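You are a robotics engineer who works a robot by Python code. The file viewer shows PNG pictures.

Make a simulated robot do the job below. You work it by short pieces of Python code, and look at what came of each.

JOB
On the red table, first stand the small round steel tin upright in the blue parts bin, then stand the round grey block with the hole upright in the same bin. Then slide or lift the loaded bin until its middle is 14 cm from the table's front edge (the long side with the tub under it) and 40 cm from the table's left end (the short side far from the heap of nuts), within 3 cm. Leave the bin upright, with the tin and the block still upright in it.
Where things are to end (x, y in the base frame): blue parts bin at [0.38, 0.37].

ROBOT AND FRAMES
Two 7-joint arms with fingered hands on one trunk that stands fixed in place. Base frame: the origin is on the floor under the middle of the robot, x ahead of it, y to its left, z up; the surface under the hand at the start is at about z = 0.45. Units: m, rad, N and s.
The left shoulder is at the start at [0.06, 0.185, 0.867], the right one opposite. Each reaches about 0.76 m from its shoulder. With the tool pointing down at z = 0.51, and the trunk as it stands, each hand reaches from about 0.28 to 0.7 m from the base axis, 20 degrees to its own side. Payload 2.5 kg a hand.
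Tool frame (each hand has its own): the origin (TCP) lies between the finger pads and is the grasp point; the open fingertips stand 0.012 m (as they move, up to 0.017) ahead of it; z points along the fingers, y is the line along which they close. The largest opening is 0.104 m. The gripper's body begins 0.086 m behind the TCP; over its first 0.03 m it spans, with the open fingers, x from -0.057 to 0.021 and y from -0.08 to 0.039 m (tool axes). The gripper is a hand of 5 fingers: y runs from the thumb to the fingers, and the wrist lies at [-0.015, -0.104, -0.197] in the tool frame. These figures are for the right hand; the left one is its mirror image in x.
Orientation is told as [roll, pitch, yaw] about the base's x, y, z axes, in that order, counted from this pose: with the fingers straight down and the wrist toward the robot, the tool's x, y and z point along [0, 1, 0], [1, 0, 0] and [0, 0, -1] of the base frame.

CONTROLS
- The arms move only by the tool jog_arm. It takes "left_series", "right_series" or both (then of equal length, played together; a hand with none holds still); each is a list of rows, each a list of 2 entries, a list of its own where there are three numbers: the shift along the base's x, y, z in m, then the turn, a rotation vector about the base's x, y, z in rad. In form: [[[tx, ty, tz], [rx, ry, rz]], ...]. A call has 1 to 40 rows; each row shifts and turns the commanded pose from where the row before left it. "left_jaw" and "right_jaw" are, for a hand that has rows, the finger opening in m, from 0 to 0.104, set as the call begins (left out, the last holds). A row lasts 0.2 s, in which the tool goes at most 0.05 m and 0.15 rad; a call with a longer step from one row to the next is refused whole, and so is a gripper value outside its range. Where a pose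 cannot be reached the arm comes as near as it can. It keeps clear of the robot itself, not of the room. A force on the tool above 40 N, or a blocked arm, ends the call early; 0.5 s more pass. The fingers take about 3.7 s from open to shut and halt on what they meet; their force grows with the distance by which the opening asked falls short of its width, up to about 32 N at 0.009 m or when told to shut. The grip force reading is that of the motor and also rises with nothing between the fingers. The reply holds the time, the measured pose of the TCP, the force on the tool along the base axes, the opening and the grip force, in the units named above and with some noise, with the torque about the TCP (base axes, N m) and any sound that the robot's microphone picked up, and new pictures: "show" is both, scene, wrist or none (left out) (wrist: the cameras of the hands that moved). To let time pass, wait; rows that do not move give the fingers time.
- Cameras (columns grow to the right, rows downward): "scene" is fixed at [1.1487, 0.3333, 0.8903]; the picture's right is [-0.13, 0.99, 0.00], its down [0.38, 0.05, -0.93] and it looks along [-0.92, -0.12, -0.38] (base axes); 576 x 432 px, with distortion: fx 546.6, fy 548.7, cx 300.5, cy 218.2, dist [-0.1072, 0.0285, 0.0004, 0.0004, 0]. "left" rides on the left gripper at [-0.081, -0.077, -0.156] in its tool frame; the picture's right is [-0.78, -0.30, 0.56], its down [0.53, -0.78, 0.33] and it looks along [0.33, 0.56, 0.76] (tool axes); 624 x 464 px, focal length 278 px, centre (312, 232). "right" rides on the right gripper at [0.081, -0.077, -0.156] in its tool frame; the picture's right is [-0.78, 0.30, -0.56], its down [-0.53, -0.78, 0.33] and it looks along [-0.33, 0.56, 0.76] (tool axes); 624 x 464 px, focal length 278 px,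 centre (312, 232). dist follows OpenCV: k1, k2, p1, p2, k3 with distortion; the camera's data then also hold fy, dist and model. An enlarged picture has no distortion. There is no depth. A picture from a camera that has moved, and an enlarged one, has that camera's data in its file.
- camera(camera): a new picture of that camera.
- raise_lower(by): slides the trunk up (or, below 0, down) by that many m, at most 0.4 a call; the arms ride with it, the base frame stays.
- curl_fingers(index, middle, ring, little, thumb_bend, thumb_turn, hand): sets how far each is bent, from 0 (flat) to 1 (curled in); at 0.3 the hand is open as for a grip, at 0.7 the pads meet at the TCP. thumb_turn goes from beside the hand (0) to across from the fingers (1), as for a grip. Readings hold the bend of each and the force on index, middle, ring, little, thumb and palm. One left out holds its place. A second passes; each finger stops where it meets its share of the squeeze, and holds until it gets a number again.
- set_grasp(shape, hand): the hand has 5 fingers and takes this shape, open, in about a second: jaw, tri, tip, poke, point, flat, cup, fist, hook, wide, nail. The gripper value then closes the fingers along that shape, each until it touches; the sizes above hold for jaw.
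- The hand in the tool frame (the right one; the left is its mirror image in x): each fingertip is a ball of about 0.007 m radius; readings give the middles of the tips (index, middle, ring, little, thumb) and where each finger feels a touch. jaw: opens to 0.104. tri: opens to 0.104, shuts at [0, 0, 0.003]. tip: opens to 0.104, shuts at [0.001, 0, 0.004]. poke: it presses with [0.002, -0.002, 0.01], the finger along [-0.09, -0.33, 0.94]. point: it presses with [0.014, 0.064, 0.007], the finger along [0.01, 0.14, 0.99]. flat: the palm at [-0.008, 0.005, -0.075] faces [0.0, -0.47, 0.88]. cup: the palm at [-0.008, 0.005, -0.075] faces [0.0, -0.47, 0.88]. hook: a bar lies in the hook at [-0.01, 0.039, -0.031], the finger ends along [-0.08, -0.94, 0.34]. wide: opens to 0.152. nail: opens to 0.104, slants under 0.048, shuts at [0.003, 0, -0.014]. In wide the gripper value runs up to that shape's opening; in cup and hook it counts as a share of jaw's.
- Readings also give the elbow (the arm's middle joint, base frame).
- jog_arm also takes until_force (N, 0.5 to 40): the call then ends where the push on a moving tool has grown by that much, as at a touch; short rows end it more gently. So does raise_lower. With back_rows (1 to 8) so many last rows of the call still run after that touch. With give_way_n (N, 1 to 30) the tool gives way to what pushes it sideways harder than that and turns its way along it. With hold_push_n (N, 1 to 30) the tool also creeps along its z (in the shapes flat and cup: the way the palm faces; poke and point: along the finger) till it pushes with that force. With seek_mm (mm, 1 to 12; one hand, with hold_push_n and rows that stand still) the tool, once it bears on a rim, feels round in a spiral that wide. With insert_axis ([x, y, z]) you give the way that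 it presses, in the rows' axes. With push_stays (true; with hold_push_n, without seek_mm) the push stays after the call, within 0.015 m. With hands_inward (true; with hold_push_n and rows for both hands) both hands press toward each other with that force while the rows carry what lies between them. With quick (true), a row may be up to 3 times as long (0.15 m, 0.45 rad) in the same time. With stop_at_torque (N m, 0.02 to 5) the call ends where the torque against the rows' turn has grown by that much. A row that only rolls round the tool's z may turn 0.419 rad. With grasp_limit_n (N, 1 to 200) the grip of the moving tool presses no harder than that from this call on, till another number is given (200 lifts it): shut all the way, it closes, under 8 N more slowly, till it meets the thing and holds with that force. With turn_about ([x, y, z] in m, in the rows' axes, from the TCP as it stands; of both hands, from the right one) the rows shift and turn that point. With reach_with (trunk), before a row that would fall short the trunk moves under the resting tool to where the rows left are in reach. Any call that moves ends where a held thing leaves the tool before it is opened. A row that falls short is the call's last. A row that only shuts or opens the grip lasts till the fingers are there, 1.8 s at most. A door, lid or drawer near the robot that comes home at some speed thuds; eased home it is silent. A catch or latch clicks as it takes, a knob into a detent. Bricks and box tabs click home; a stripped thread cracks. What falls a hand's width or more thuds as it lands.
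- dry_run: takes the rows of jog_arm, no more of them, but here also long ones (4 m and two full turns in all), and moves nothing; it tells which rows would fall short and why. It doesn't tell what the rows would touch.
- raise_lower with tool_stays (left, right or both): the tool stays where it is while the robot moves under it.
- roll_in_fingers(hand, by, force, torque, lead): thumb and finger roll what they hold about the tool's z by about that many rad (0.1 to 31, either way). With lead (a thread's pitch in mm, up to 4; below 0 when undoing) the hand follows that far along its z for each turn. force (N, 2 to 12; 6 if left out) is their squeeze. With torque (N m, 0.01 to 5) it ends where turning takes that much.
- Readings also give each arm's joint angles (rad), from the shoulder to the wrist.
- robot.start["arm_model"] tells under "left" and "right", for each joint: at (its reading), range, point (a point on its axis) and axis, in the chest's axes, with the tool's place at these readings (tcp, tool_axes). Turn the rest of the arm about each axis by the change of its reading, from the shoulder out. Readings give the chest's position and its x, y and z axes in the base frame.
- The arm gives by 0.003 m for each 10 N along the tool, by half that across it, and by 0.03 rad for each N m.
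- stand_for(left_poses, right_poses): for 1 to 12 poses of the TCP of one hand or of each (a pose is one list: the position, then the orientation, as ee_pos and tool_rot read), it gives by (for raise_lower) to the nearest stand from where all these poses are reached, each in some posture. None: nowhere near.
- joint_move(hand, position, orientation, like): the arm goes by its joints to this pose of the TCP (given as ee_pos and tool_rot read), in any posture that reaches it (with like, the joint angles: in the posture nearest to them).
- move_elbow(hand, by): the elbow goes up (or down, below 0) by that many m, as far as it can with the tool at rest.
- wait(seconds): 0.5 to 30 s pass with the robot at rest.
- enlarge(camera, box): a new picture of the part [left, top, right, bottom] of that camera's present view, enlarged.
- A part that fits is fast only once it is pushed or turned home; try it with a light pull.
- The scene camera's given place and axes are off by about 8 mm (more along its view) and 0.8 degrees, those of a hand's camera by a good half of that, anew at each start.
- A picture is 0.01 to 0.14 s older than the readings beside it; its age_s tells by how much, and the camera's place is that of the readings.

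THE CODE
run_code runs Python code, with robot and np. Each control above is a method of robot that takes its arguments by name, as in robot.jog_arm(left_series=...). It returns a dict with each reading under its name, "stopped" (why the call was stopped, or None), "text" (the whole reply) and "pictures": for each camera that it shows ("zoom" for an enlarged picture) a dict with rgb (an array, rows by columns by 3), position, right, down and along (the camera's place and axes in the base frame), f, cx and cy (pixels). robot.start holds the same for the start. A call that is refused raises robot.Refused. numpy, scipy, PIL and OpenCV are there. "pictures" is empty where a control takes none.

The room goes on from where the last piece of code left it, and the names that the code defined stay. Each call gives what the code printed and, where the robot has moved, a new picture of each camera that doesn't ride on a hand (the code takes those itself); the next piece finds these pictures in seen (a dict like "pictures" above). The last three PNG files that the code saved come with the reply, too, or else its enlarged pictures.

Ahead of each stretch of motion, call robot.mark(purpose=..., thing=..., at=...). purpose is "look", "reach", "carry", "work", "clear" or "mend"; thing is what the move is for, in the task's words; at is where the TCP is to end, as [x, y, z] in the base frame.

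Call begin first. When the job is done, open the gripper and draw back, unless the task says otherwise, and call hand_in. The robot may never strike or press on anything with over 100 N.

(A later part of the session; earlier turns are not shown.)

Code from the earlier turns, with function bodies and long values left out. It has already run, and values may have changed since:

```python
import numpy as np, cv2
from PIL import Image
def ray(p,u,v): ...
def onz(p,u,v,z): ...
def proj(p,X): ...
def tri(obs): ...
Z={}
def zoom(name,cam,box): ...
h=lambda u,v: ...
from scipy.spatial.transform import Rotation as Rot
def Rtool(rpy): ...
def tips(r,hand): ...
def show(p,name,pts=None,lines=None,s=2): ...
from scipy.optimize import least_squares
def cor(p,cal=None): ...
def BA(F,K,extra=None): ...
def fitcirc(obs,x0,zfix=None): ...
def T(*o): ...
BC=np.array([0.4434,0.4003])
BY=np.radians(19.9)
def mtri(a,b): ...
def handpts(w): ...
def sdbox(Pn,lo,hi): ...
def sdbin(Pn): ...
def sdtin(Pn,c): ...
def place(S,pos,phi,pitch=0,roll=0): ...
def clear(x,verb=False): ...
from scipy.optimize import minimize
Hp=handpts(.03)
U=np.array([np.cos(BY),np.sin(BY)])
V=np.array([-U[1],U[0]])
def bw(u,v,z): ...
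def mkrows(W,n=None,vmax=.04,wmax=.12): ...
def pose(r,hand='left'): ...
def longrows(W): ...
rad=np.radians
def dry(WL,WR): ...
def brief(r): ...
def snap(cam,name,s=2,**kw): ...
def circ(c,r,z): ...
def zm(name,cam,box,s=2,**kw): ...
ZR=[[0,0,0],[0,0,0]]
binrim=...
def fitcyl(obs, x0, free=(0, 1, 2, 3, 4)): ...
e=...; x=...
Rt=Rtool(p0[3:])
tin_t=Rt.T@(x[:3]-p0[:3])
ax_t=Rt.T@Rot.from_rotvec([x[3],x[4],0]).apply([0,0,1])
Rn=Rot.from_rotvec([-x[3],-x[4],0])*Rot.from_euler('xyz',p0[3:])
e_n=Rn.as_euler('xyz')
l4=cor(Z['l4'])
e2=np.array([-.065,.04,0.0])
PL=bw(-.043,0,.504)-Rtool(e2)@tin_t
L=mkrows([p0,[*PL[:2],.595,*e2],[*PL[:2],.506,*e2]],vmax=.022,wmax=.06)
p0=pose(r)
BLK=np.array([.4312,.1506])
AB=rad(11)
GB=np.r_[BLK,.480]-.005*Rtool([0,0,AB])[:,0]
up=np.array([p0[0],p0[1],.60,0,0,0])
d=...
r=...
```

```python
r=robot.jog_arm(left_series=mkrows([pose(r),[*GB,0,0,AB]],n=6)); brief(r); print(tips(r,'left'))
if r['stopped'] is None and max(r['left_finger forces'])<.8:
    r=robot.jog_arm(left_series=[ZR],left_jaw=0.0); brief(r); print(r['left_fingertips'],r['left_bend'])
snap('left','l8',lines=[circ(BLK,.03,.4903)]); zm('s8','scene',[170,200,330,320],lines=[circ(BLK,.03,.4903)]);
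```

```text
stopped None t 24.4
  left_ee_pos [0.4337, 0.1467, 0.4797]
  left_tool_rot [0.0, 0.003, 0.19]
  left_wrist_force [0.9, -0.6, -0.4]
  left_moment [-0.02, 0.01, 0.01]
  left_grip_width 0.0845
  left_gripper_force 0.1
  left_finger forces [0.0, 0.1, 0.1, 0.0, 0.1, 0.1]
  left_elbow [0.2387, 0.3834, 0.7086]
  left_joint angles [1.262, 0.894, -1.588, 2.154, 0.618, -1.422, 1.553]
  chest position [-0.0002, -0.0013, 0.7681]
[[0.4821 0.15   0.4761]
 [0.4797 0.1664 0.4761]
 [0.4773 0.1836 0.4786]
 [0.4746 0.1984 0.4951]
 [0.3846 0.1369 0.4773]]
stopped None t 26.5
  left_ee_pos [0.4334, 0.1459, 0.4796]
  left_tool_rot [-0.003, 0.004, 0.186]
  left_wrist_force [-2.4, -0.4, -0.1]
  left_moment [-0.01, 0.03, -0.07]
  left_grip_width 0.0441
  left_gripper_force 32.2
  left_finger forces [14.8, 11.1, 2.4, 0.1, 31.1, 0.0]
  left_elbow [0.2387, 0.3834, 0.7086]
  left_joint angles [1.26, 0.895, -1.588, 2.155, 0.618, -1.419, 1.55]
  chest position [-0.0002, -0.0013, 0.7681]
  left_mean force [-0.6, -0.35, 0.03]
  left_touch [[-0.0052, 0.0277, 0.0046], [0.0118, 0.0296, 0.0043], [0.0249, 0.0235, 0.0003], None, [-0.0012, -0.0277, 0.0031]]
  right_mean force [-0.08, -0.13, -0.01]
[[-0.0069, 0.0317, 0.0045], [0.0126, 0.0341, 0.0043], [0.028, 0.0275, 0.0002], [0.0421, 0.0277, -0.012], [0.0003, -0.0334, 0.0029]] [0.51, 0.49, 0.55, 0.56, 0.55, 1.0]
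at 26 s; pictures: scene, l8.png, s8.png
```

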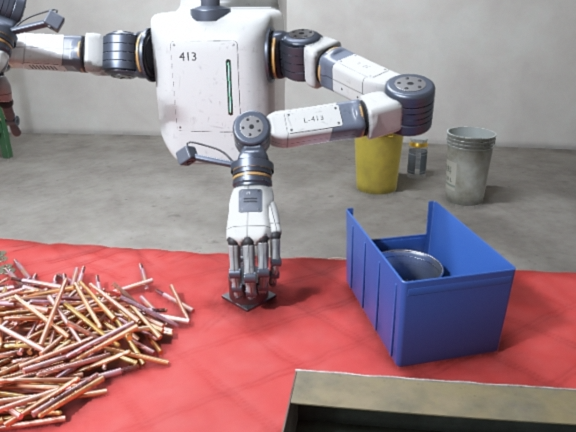

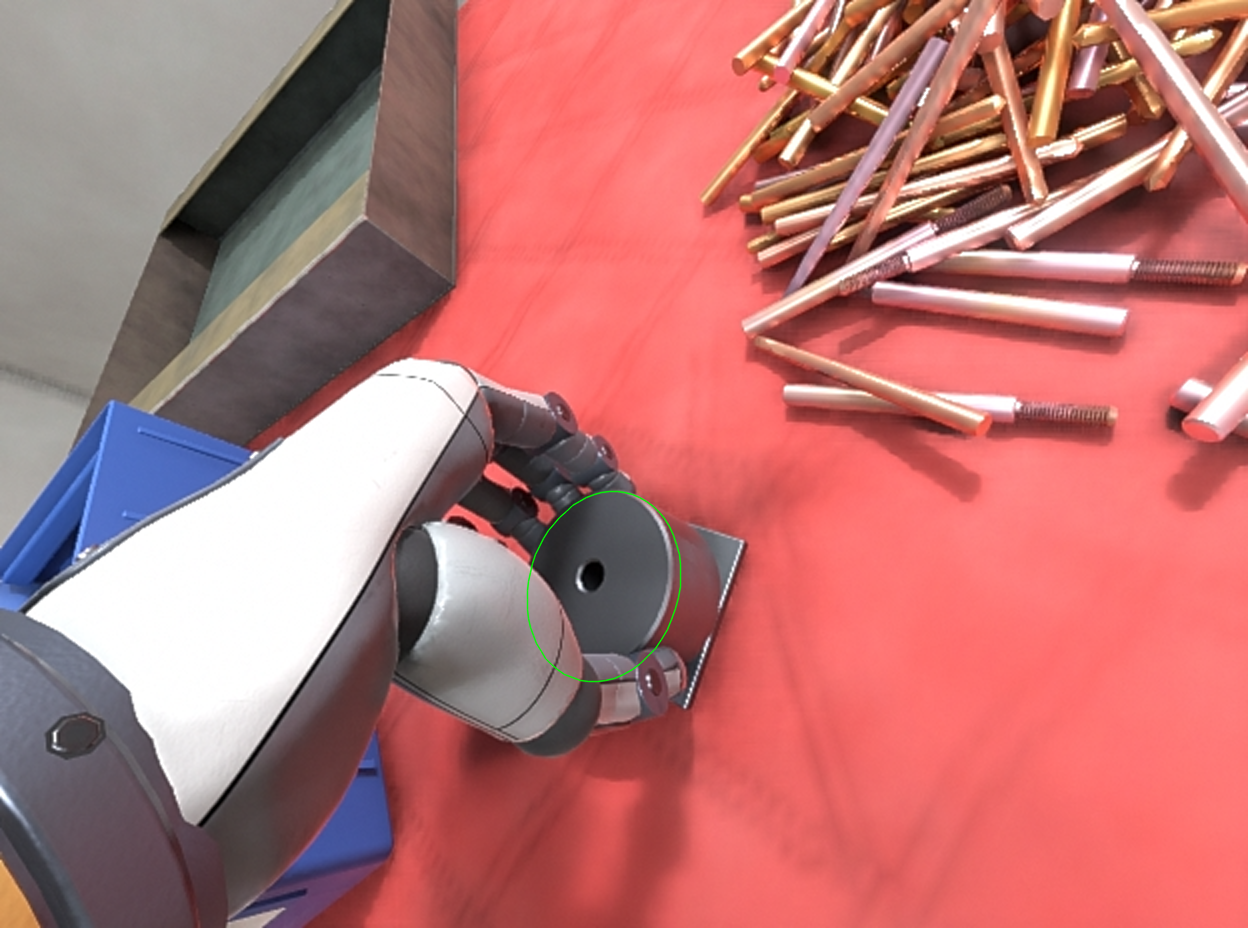

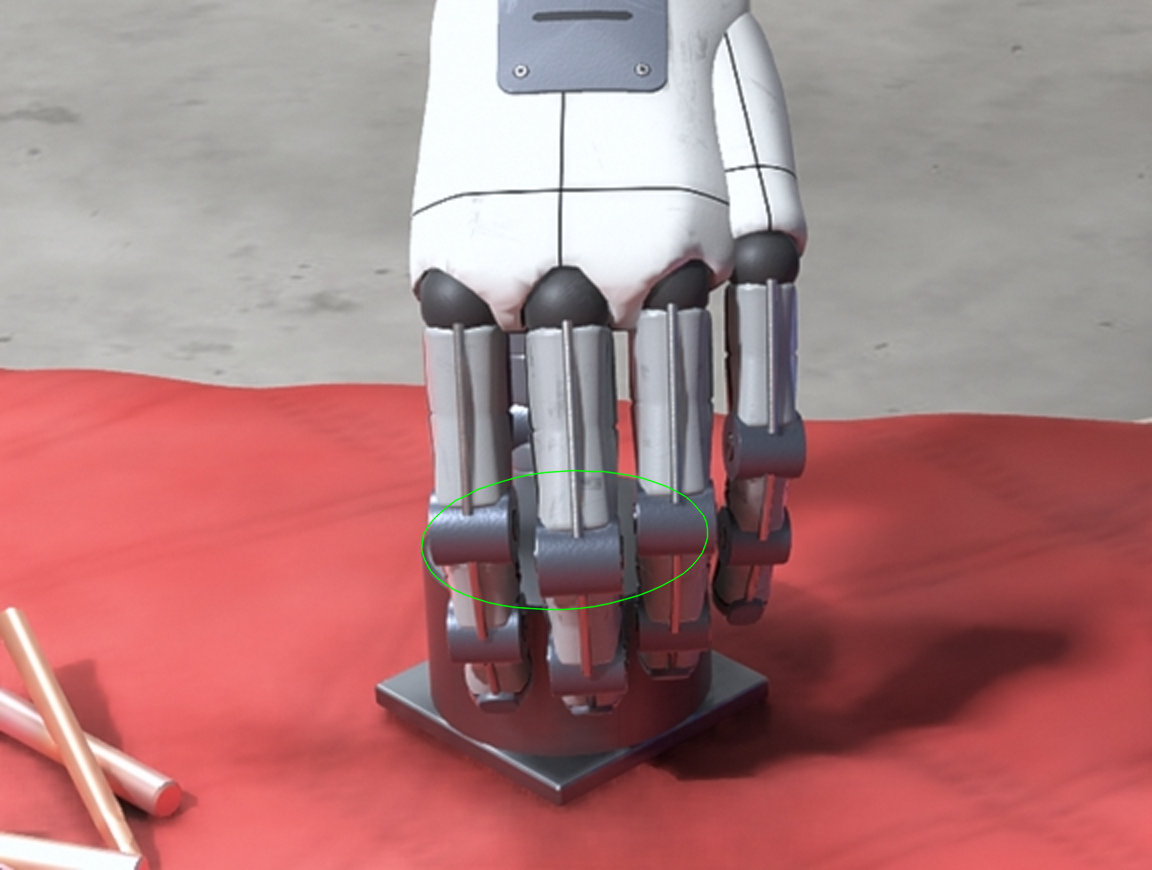

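```python
def onu(p,q,u):
    o,d=ray(cor(p),*h(*q)); t=(u-(o[:2]-BC)@U)/(d[:2]@U); w=o+t*d; return np.array([u,(w[:2]-BC)@V,w[2]])
def uvz(w): return np.array([(w[:2]-BC)@U,(w[:2]-BC)@V,w[2]])
print(onu(Z['s5'],(452,620),.1155),onu(Z['s5'],(452,655),.1155))
for a,b in [((429,201),(418,83)),((455,223),(437,100))]:
    w,e=T((Z['l5'],h(*a)),(Z['l_bin'],h(*b))); print(uvz(w),e)
print(uvz(onz(cor(Z['l5']),*h(429,201),.566)),uvz(onz(cor(Z['l5']),*h(455,223),.557)))
print('floor corner',uvz(onz(cor(Z['l5']),*h(604,367),.454)),uvz(onz(cor(Z['l6']),*h(711,453),.454)),uvz(onz(cor(Z['l6']),*h(580,600),.454)))
Hb=handpts(.066)
for phi in (40,45,50,55):
    a=rad(phi)
    def cl(y):
        tcp=np.r_[y,.483]-.005*Rtool([0,0,a])[:,0]; Q=place(Hb,tcp,a)
        cb=min((sdbin(Q+[0,0,dz])-Hb[:,3]).min() for dz in(0,.03,.06,.08)); cle=min((sdbox(Q+[0,0,dz],[.104,-.07,.556],[.116,.07,.567])-Hb[:,3]).min() for dz in np.arange(0,.1,.01))
        ct=min((sdtin(Q+[0,0,dz],[-.0435,0])-Hb[:,3]).min() for dz in(0,.012,.025))
        return np.array([cb,cle,ct,.104-y[0]-.031,y[0]-.031-.012])
    s=minimize(lambda y:-cl(y).min(),[.055,-.01],method='Nelder-Mead'); print(phi,s.x,cl(s.x)*1000)
```

```text
[ 0.1155 -0.0661  0.5646] [ 0.1155 -0.0654  0.5554]
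[ 0.1069 -0.0673  0.5691] [0.0, 0.0]
[ 0.1042 -0.0674  0.5597] [0.0002, 0.0002]
[ 0.1138 -0.0675  0.566 ] [ 0.1094 -0.0679  0.557 ]
floor corner [ 0.1125 -0.0661  0.454 ] [ 0.111  -0.0645  0.454 ] [0.1144 0.0686 0.454 ]
40 [ 0.0491 -0.0108] [ 8.1431  6.1045 11.9333 23.8955  6.1045]
45 [ 0.0509 -0.0107] [ 9.954   7.9188 16.9173 22.0812  7.9188]
50 [ 0.0517 -0.0106] [ 9.6053  8.6941 21.0765 21.3059  8.6941]
55 [ 0.0526 -0.0094] [ 9.5303  9.6159 24.7165 20.4251  9.5749]
at 26 s; pictures: none, as the robot has not moved
```

```python
A3=rad(70); PB=bw(.054,-.0105,.483)-.005*Rtool([0,0,A3])[:,0]; p0=pose(r)
L=mkrows([p0,[p0[0],p0[1]+.001,.515,0,0,AB],[.445,.19,.605,0,0,rad(24)],[.47,.29,.638,0,0,rad(47)],[*PB[:2],.628,0,0,A3]],vmax=.03,wmax=.11)
d=robot.dry_run(left_series=L+[[[0,0,-.15],[0,0,0]]]); print(len(L),d['text'])
if 'every row is in reach' in d['text']:
    robot.mark(purpose='carry',thing='round grey block with the hole',at=PB.tolist())
    r=robot.jog_arm(left_series=L); brief(r); print(PB)
    snap('left','l9',lines=[binrim(),circ(bw(-.043,0,0),.0555,.504)]); zm('s9','scene',[330,140,550,305],lines=[binrim()]);
```

```text
15 every row is in reach
left fingertips at the last pose, as now bent (base frame): [[0.52, 0.436, 0.474], [0.503, 0.444, 0.475], [0.486, 0.444, 0.479], [0.473, 0.448, 0.491], [0.492, 0.377, 0.475]]
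stopped None t 30.0
  left_ee_pos [0.5033, 0.4083, 0.627]
  left_tool_rot [0.002, 0.003, 1.228]
  left_wrist_force [-0.4, 0.2, -9.2]
  left_moment [0.02, -0.06, 0.02]
  left_grip_width 0.0424
  left_gripper_force 31.8
  left_finger forces [15.4, 11.2, 4.8, 0.0, 30.8, 0.1]
  left_elbow [0.2152, 0.4061, 0.7749]
  left_joint angles [1.593, 1.033, -1.395, 1.477, 0.906, -1.789, 1.532]
  chest position [0.0004, 0.0006, 0.7686]
  left_touch [[-0.0033, 0.0278, 0.0037], [0.0118, 0.0299, 0.0034], [0.0261, 0.0232, 0.0004], None, [-0.0002, -0.0281, 0.0031]]
[0.5024 0.4071 0.483 ]
at 30 s; pictures: scene, l9.png, s9.png
```

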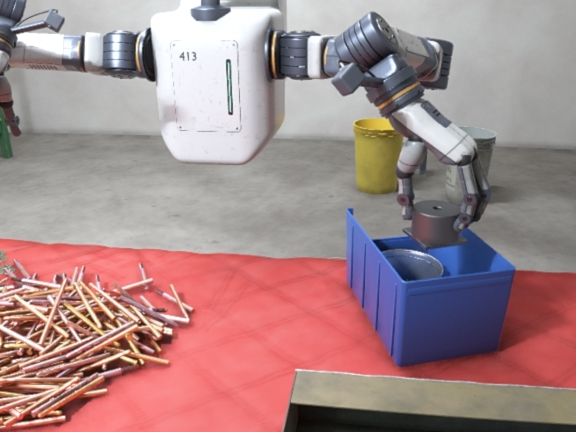

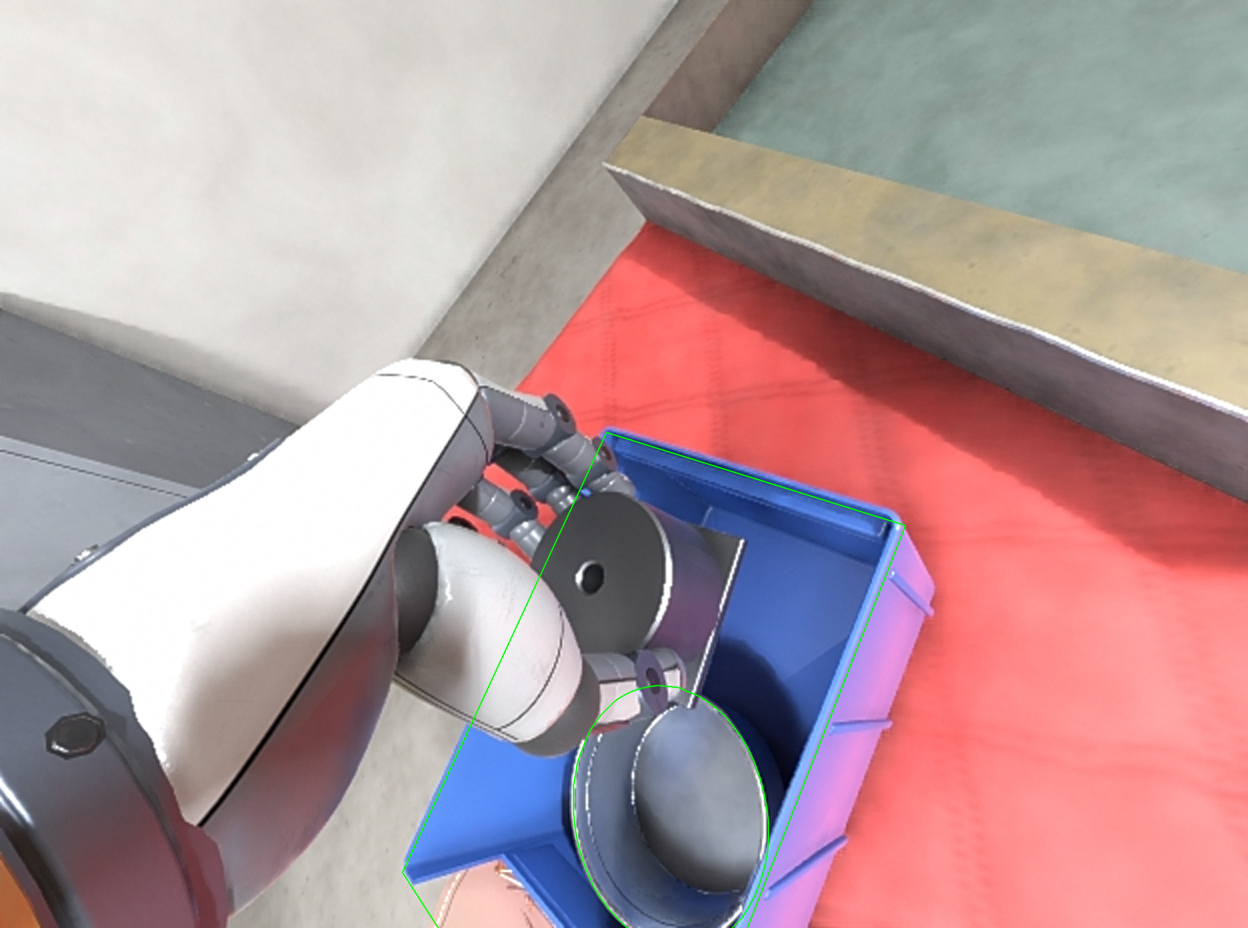

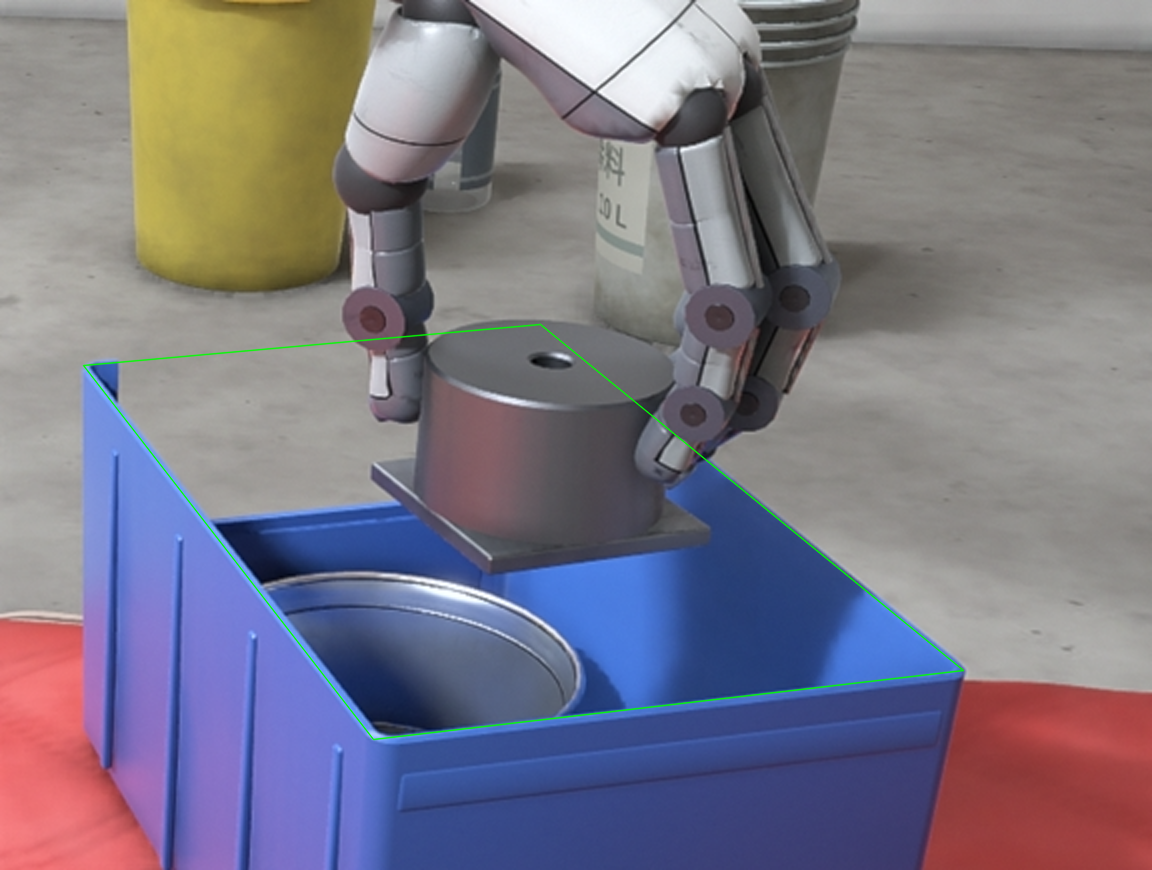

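```python
for nm,a,b in [('hole',(551,360),(590,577)),('c1',(492,557),(744,540)),('c2',(372,463),(686,706)),('iPIP',(715,317),(560,413)),('iDIP',(692,413),(603,453)),('tIP',(372,318),(654,681))]:
    w,e=T((Z['s9'],h(*a)),(Z['l9'],h(*b))); print(nm,uvz(w),e)
p0=pose(r); Q=p0[:3]+handpts(.054)[:,:3]@Rtool(p0[3:]).T; q=cor(Z['s9'])
im=cv2.resize(np.ascontiguousarray(q['rgb']),None,fx=2,fy=2)
for w,uv,rr in zip(Q,proj(q,Q),handpts(.054)[:,3]): cv2.circle(im,tuple(int(a) for a in uv*2),int(2*q['f']*rr/((w-q['position'])@q['along'])),(0,255,0),1)
Image.fromarray(im).save('model.png')
```

```text
hole [ 0.0557 -0.0079  0.6385] [0.001, 0.001]
c1 [ 0.0879 -0.0348  0.6037] [0.0004, 0.0004]
c2 [ 0.0295 -0.0398  0.6032] [0.0016, 0.0016]
iPIP [0.0991 0.0088 0.6647] [0.0013, 0.0013]
iDIP [0.0952 0.0083 0.6397] [0.0012, 0.0012]
tIP [ 0.0415 -0.0484  0.6473] [0.0008, 0.0008]
at 30 s; pictures: model.png
```

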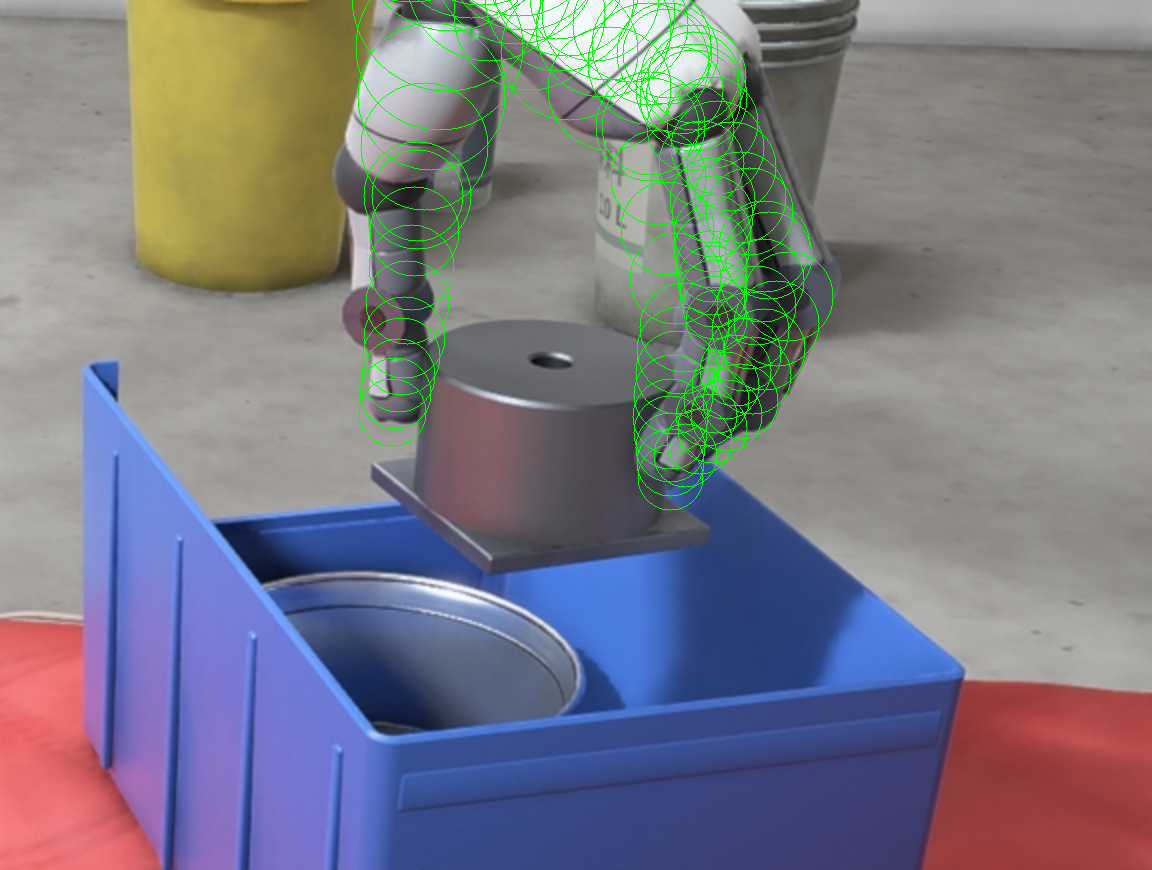

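```python
A3=rad(72); PB=np.r_[p0[:2]-.0042*U+.001*V,.483]
robot.mark(purpose='carry',thing='round grey block with the hole',at=PB.tolist())
L=mkrows([p0,[*PB[:2],.595,0,0,A3],[*PB[:2],.538,0,0,A3]],vmax=.018,wmax=.05)
r=robot.jog_arm(left_series=L); brief(r); print(uvz(pose(r)[:3]),uvz(PB))
if r['stopped'] is None and np.linalg.norm(pose(r)[:2]-PB[:2])<.003 and r['left_wrist_force'][2]<-7:
    r=robot.jog_arm(left_series=[[[0,0,-.005],[0,0,0]]]*9+[[[0,0,-.0025],[0,0,0]]]*7,until_force=6); brief(r); print(uvz(pose(r)[:3]))
snap('left','l10',lines=[binrim(),circ(bw(-.043,0,0),.0555,.504)]); zm('s10','scene',[320,170,560,375],lines=[binrim()]);
```

```text
stopped None t 32.6
  left_ee_pos [0.4998, 0.4074, 0.5391]
  left_tool_rot [0.004, -0.003, 1.254]
  left_wrist_force [-0.4, 0.3, -9.2]
  left_moment [-0.02, -0.06, -0.03]
  left_grip_width 0.0421
  left_gripper_force 31.9
  left_finger forces [15.9, 11.8, 4.3, 0.0, 31.4, 0.0]
  left_elbow [0.2108, 0.409, 0.7459]
  left_joint angles [1.389, 1.045, -1.429, 1.506, 0.836, -1.639, 1.693]
  chest position [0.0004, 0.0006, 0.7686]
  left_touch [[-0.0037, 0.0282, 0.004], [0.0112, 0.0299, 0.0039], [0.0261, 0.0231, 0.0004], None, [0.0013, -0.0285, 0.003]]
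[ 0.0554 -0.0125  0.5391] [ 0.0548 -0.0119  0.483 ]
stopped stopped in row 16 (left hand): the force on the tool changed by as much as was asked; the commanded pose now lies on the row's line, as far along as the tool got t 36.3
  left_ee_pos [0.4987, 0.4077, 0.4847]
  left_tool_rot [0.005, -0.001, 1.254]
  left_wrist_force [-0.3, -0.2, -5.6]
  left_moment [-0.06, 0.04, 0.01]
  left_grip_width 0.0421
  left_gripper_force 32.0
  left_finger forces [16.0, 11.5, 3.6, 0.0, 30.7, 0.0]
  left_elbow [0.2129, 0.4045, 0.7262]
  left_joint angles [1.283, 1.023, -1.47, 1.466, 0.794, -1.525, 1.766]
  chest position [0.0003, 0.0005, 0.7691]
  left_touch [[-0.0056, 0.0279, 0.0042], [0.0112, 0.0287, 0.0039], [0.0253, 0.023, 0.0004], None, [-0.0016, -0.0286, 0.0033]]
[ 0.0545 -0.0119  0.4847]
at 36 s; pictures: scene, l10.png, s10.png
```

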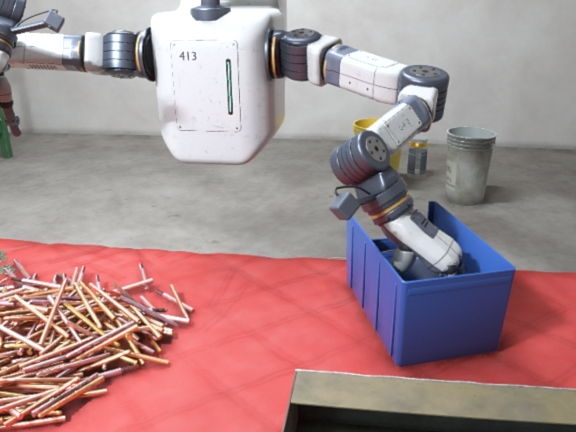

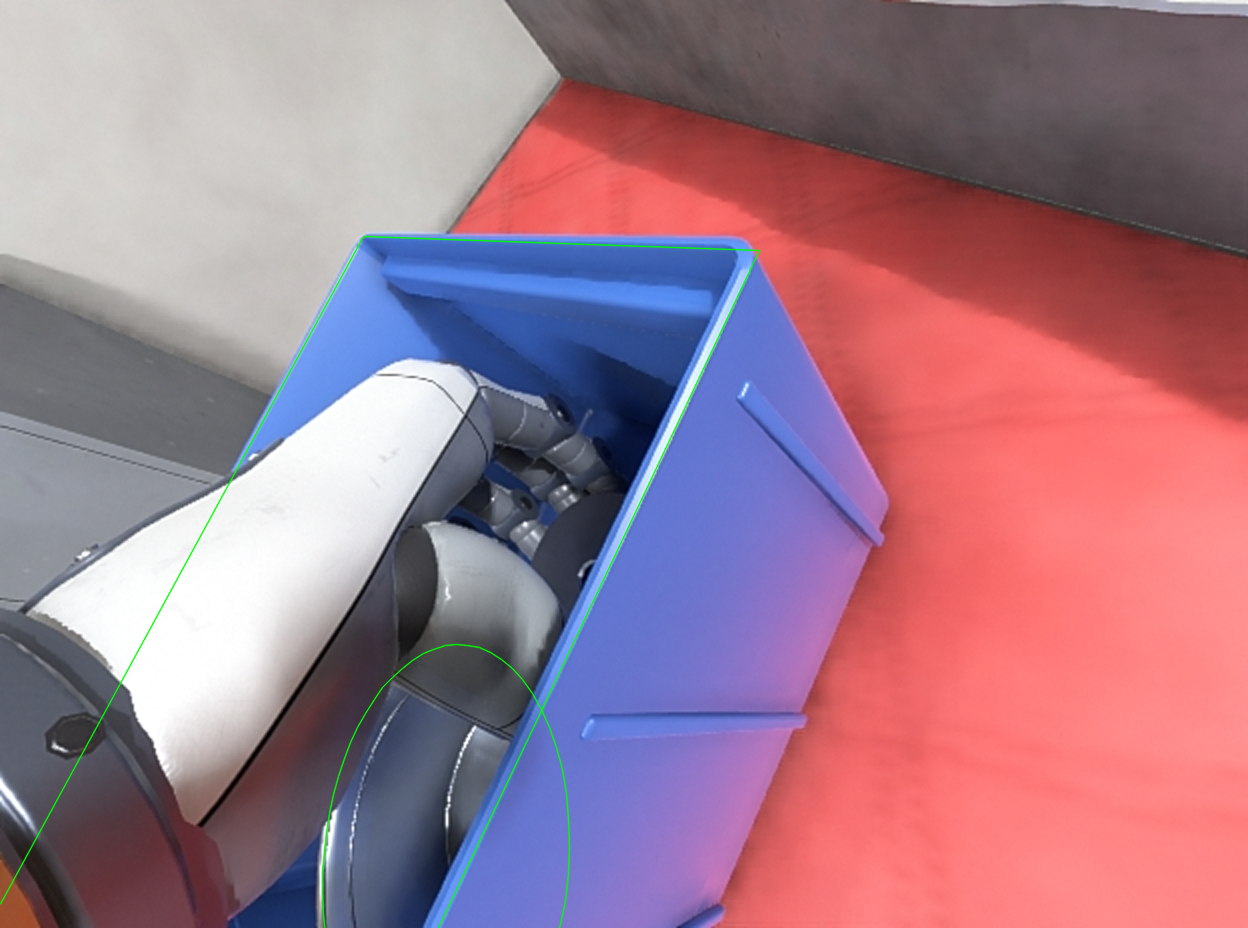

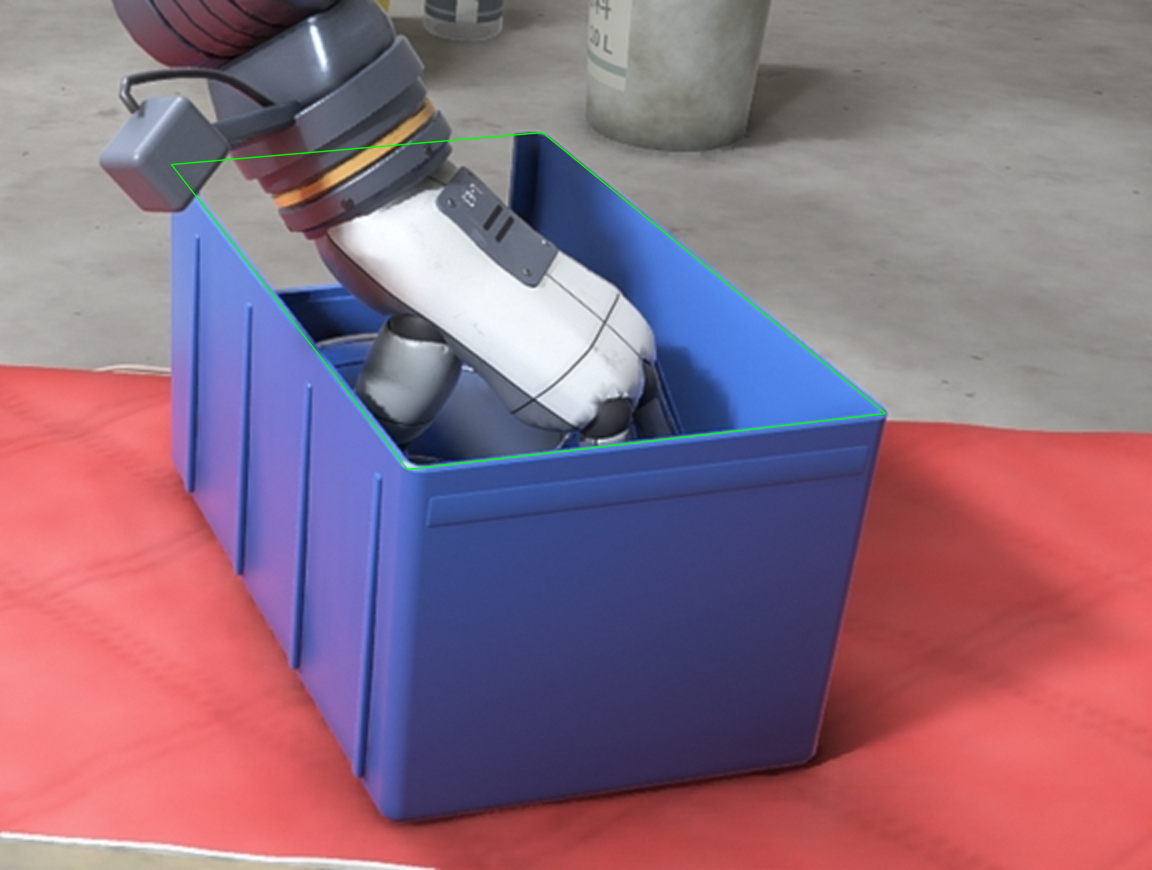

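```python
r=robot.jog_arm(left_series=[[[0,0,-.0017],[0,0,0]]]); print(r['left_wrist_force'],r['left_ee_pos'])
p0=pose(r); up=np.r_[p0[:2]-.006*U,.603,0,0,A3]
robot.mark(purpose='clear',thing='round grey block with the hole',at=up[:3].tolist())
r=robot.jog_arm(left_series=[ZR],left_jaw=.066); brief(r); print(r['left_fingertips'])
if max(r['left_finger forces'])<1.0 and r['stopped'] is None:
    p0=pose(r)
    r=robot.jog_arm(left_series=mkrows([p0,[*p0[:2],.512,0,0,A3],[*up[:2],.545,0,0,A3],up],vmax=.022)); brief(r)
snap('left','l11',lines=[binrim(),circ(bw(-.043,0,0),.0555,.504)]); zm('s11','scene',[320,170,560,375],lines=[binrim()]);
```

```text
[-0.9, -1.8, -3.6] [0.4987, 0.4077, 0.4846]
stopped None t 38.9
  left_ee_pos [0.4988, 0.4074, 0.4835]
  left_tool_rot [0.004, -0.004, 1.254]
  left_wrist_force [-0.1, 0.5, 0.9]
  left_moment [0.02, 0.05, 0.01]
  left_grip_width 0.0661
  left_gripper_force 0.1
  left_finger forces [0.0, 0.0, 0.1, 0.0, 0.0, 0.0]
  left_elbow [0.2105, 0.4028, 0.7244]
  left_joint angles [1.278, 1.021, -1.47, 1.466, 0.789, -1.524, 1.772]
  chest position [-0.0001, -0.0004, 0.7709]
  left_mean force [-0.12, 0.01, -1.08]
  right_mean force [-0.17, -0.11, -0.03]
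[[-0.0058, 0.039, 0.0045], [0.0113, 0.0405, 0.0035], [0.0279, 0.0407, 0.0006], [0.0431, 0.0425, -0.0121], [-0.0007, -0.0413, 0.0029]]
stopped None t 41.0
  left_ee_pos [0.4934, 0.4053, 0.6024]
  left_tool_rot [0.0, 0.003, 1.262]
  left_wrist_force [0.2, 0.2, -0.9]
  left_moment [0.03, -0.03, -0.01]
  left_grip_width 0.0661
  left_gripper_force 0.0
  left_finger forces [0.0, 0.1, 0.0, 0.0, 0.0, 0.0]
  left_elbow [0.2069, 0.4107, 0.7586]
  left_joint angles [1.48, 1.059, -1.335, 1.543, 0.869, -1.796, 1.609]
  chest position [-0.0001, -0.0004, 0.7709]
at 41 s; pictures: scene, l11.png, s11.png
```

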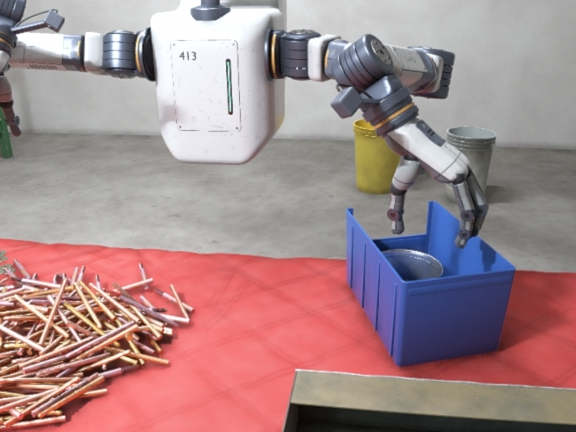

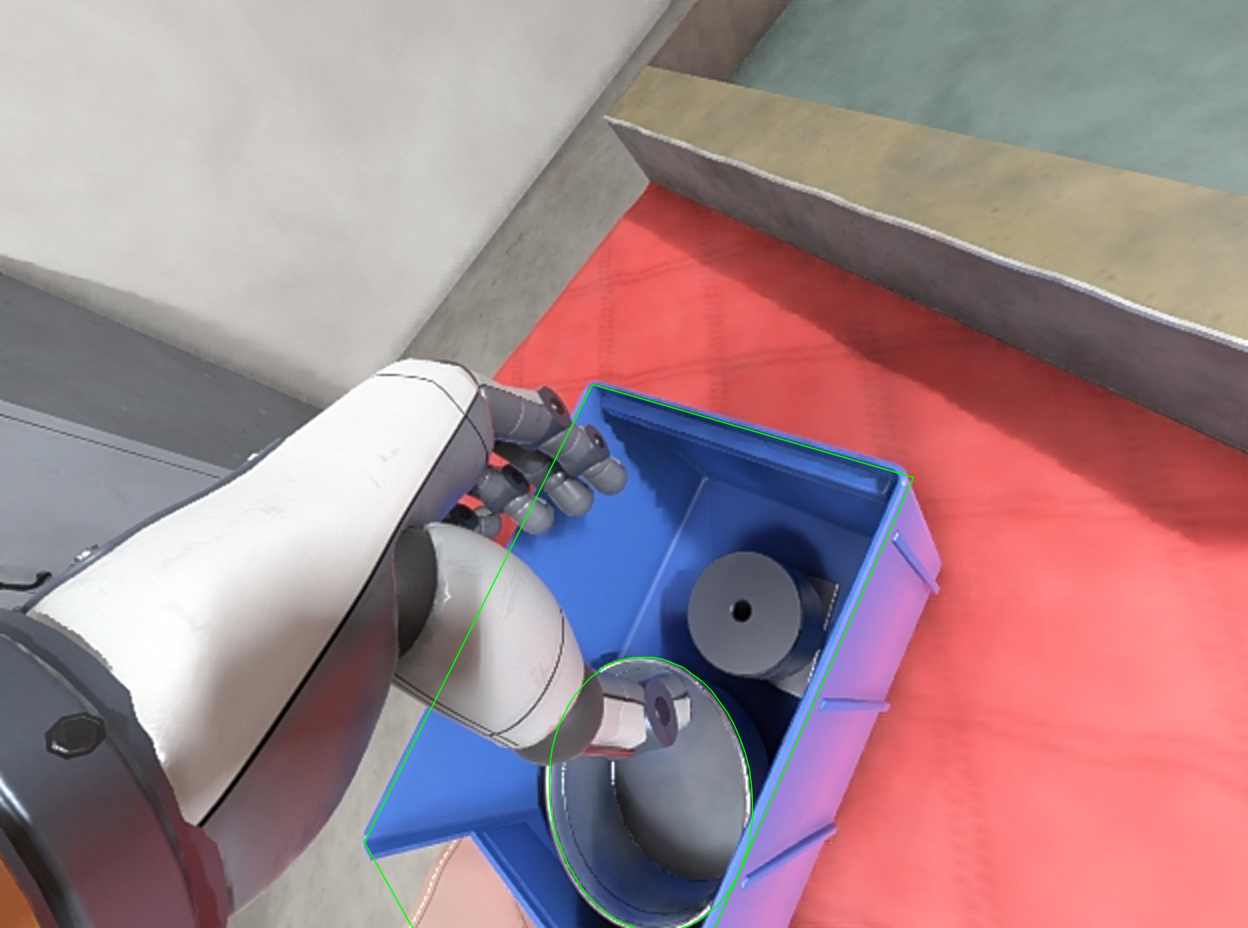

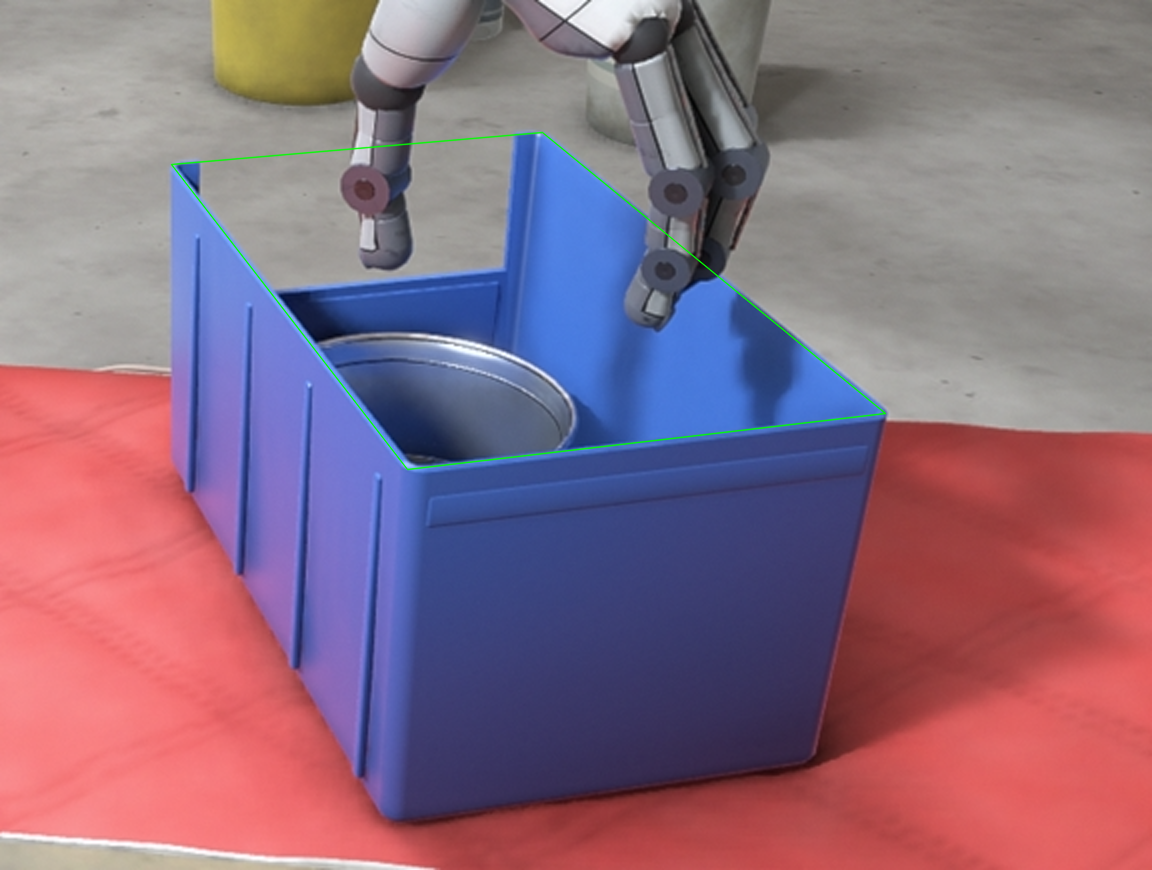

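```python
GW=bw(.1115,-.003,.566); p0=pose(r)
L=mkrows([p0,[*bw(.095,-.005,.606),0,0,rad(32)],[*GW[:2],.592,0,0,BY],[*GW,0,0,BY]],vmax=.016,wmax=.13)
DLT=np.r_[np.array([.38,.37])-BC,0]
d=robot.dry_run(left_series=L+[[DLT.tolist(),[0,0,0]]]); print(len(L),d['text'])
if 'every row is in reach' in d['text']:
    robot.mark(purpose='reach',thing='blue parts bin',at=GW.tolist())
    r=robot.jog_arm(left_series=L,left_jaw=.036); brief(r); print(uvz(pose(r)[:3]))
    if r['stopped'] is None and max(r['left_finger forces'])<.8 and np.linalg.norm(pose(r)[:3]-GW)<.005:
        r=robot.jog_arm(left_series=[ZR],left_jaw=0.0); brief(r); print(r['left_fingertips'])
snap('left','l12',lines=[binrim()]); zm('s12','scene',[320,170,560,375],lines=[binrim()]);
```

```text
11 every row is in reach
left fingertips at the last pose, as now bent (base frame): [[0.525, 0.414, 0.561], [0.519, 0.43, 0.561], [0.514, 0.446, 0.565], [0.511, 0.461, 0.577], [0.446, 0.392, 0.562]]
stopped None t 43.6
  left_ee_pos [0.5504, 0.4358, 0.5647]
  left_tool_rot [-0.004, -0.001, 0.34]
  left_wrist_force [0.3, 1.3, -0.7]
  left_moment [-0.04, -0.01, -0.01]
  left_grip_width 0.035
  left_gripper_force 0.2
  left_finger forces [0.0, 0.0, 0.0, 0.1, 0.0, 0.0]
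  left_elbow [0.1859, 0.4255, 0.7513]
  left_joint angles [1.379, 1.159, -1.311, 1.285, 1.169, -1.052, 0.527]
  chest position [-0.0009, -0.0007, 0.7682]
[ 0.1127 -0.003   0.5647]
stopped None t 46.1
  left_ee_pos [0.5495, 0.4356, 0.5651]
  left_tool_rot [-0.001, -0.002, 0.334]
  left_wrist_force [4.5, 0.0, 0.4]
  left_moment [-0.01, -0.06, -0.23]
  left_grip_width 0.0055
  left_gripper_force 32.4
  left_finger forces [14.9, 7.1, 3.1, 3.5, 25.1, 0.1]
  left_elbow [0.1862, 0.4254, 0.7478]
  left_joint angles [1.379, 1.159, -1.311, 1.285, 1.169, -1.049, 0.524]
  chest position [-0.0008, -0.0007, 0.7682]
  left_mean force [2.02, 0.77, 0.16]
  left_touch [[-0.0041, 0.0057, 0.003], [0.01, 0.0058, 0.0033], [0.028, 0.0068, -0.0006], [0.0426, 0.0061, -0.0097], [0.0006, 0.0036, 0.0015]]
  right_mean force [-0.05, 0.17, -0.02]
[[-0.0043, 0.0102, 0.0024], [0.0102, 0.0112, 0.0028], [0.0279, 0.0099, -0.0014], [0.0425, 0.0097, -0.0117], [-0.0003, -0.0006, 0.0009]]
at 46 s; pictures: scene, l12.png, s12.png
```

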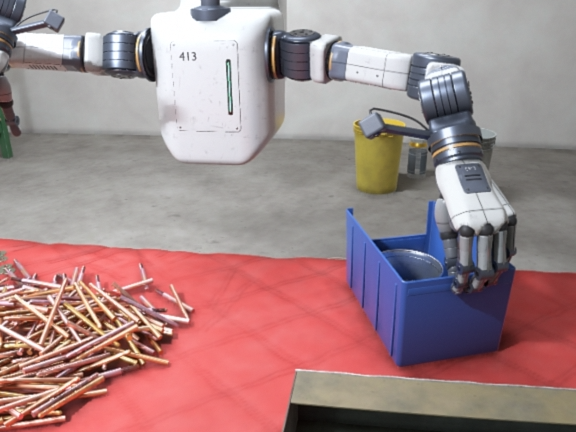

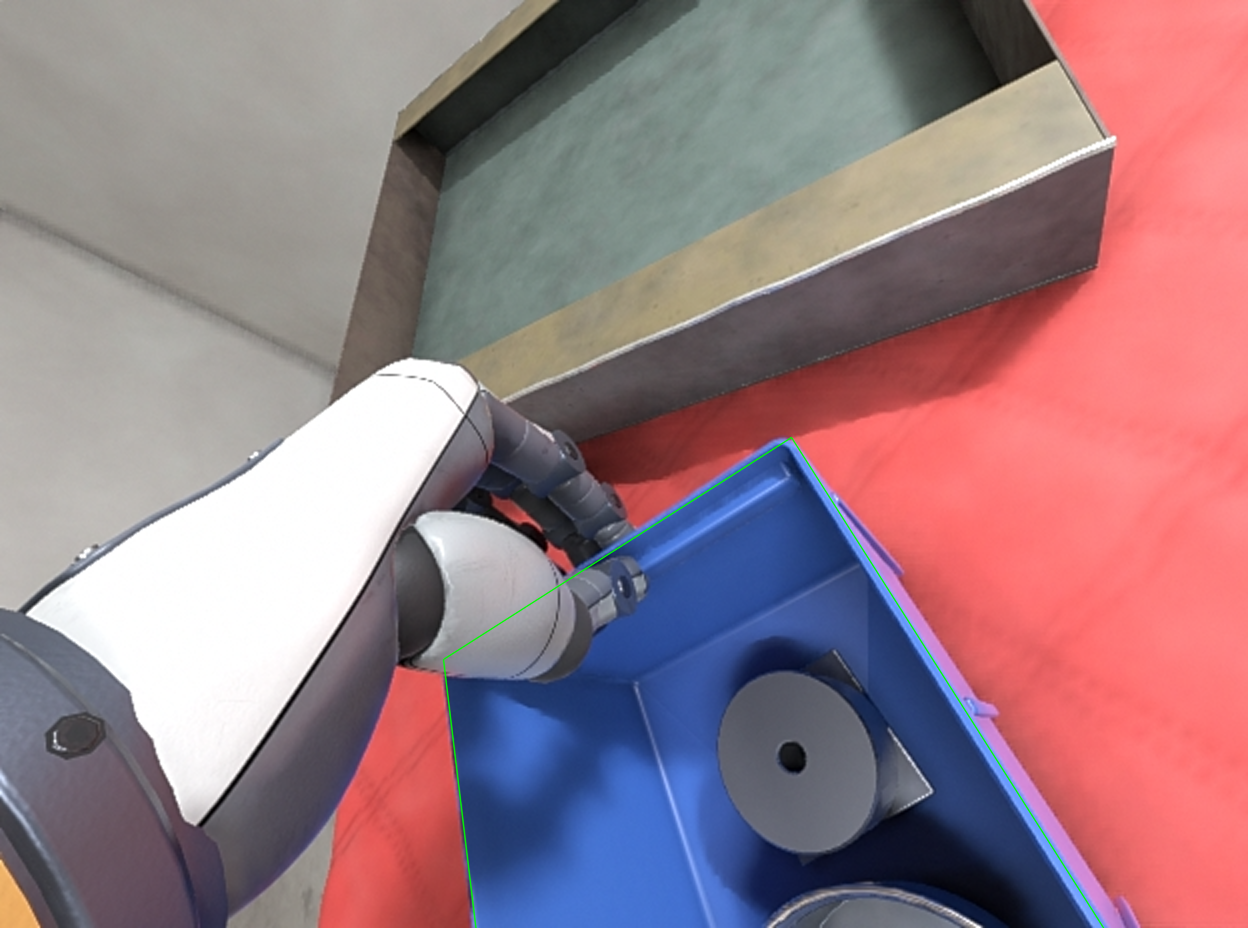

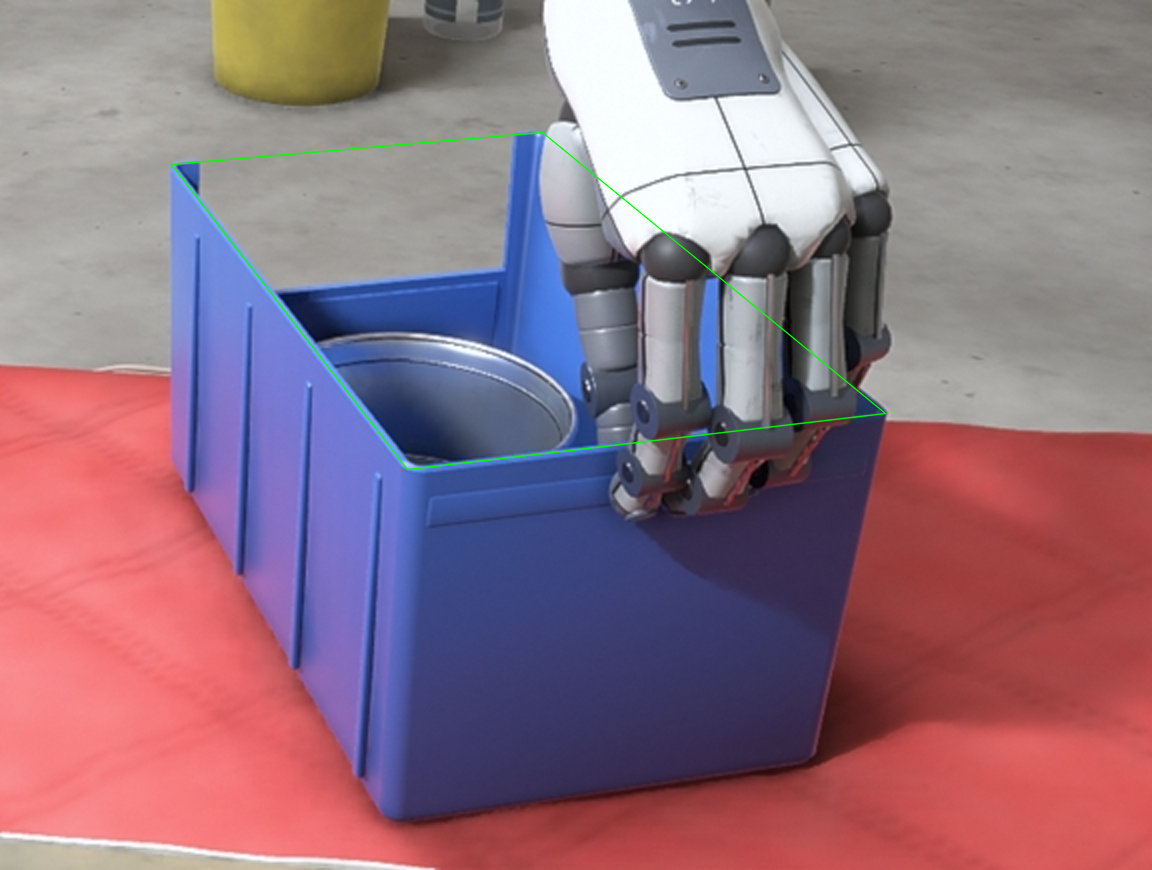

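```python
p0=pose(r); p1=p0.copy(); p1[:3]+=DLT
robot.mark(purpose='carry',thing='blue parts bin',at=p1[:3].tolist())
r=robot.jog_arm(left_series=mkrows([p0,p1],n=12)); brief(r); print(r['left_fingertips'])
goal=[w+DLT for w in binrim()]
snap('left','l13',lines=[goal]); zm('s13','scene',[300,160,540,365],lines=[goal]);
```

```text
stopped None t 48.8
  left_ee_pos [0.4861, 0.4072, 0.5658]
  left_tool_rot [-0.003, -0.003, 0.344]
  left_wrist_force [4.4, 2.7, 0.0]
  left_moment [0.02, -0.03, -0.08]
  left_grip_width 0.0049
  left_gripper_force 31.8
  left_finger forces [18.1, 7.1, 2.3, 1.4, 24.1, 0.0]
  left_elbow [0.1273, 0.4476, 0.7559]
  left_joint angles [1.321, 1.384, -1.306, 1.705, 1.1, -1.093, 0.759]
  chest position [-0.0008, -0.0006, 0.7682]
  left_touch [[-0.0054, 0.007, 0.0039], [0.0108, 0.0061, 0.0034], [0.0271, 0.0044, -0.0011], [0.0427, 0.0025, -0.01], [-0.0012, 0.004, 0.0006]]
[[-0.0057, 0.0106, 0.0042], [0.0111, 0.0104, 0.0033], [0.0274, 0.01, -0.0011], [0.0421, 0.0079, -0.0127], [-0.0012, -0.001, 0.0014]]
at 49 s; pictures: scene, l13.png, s13.png
```

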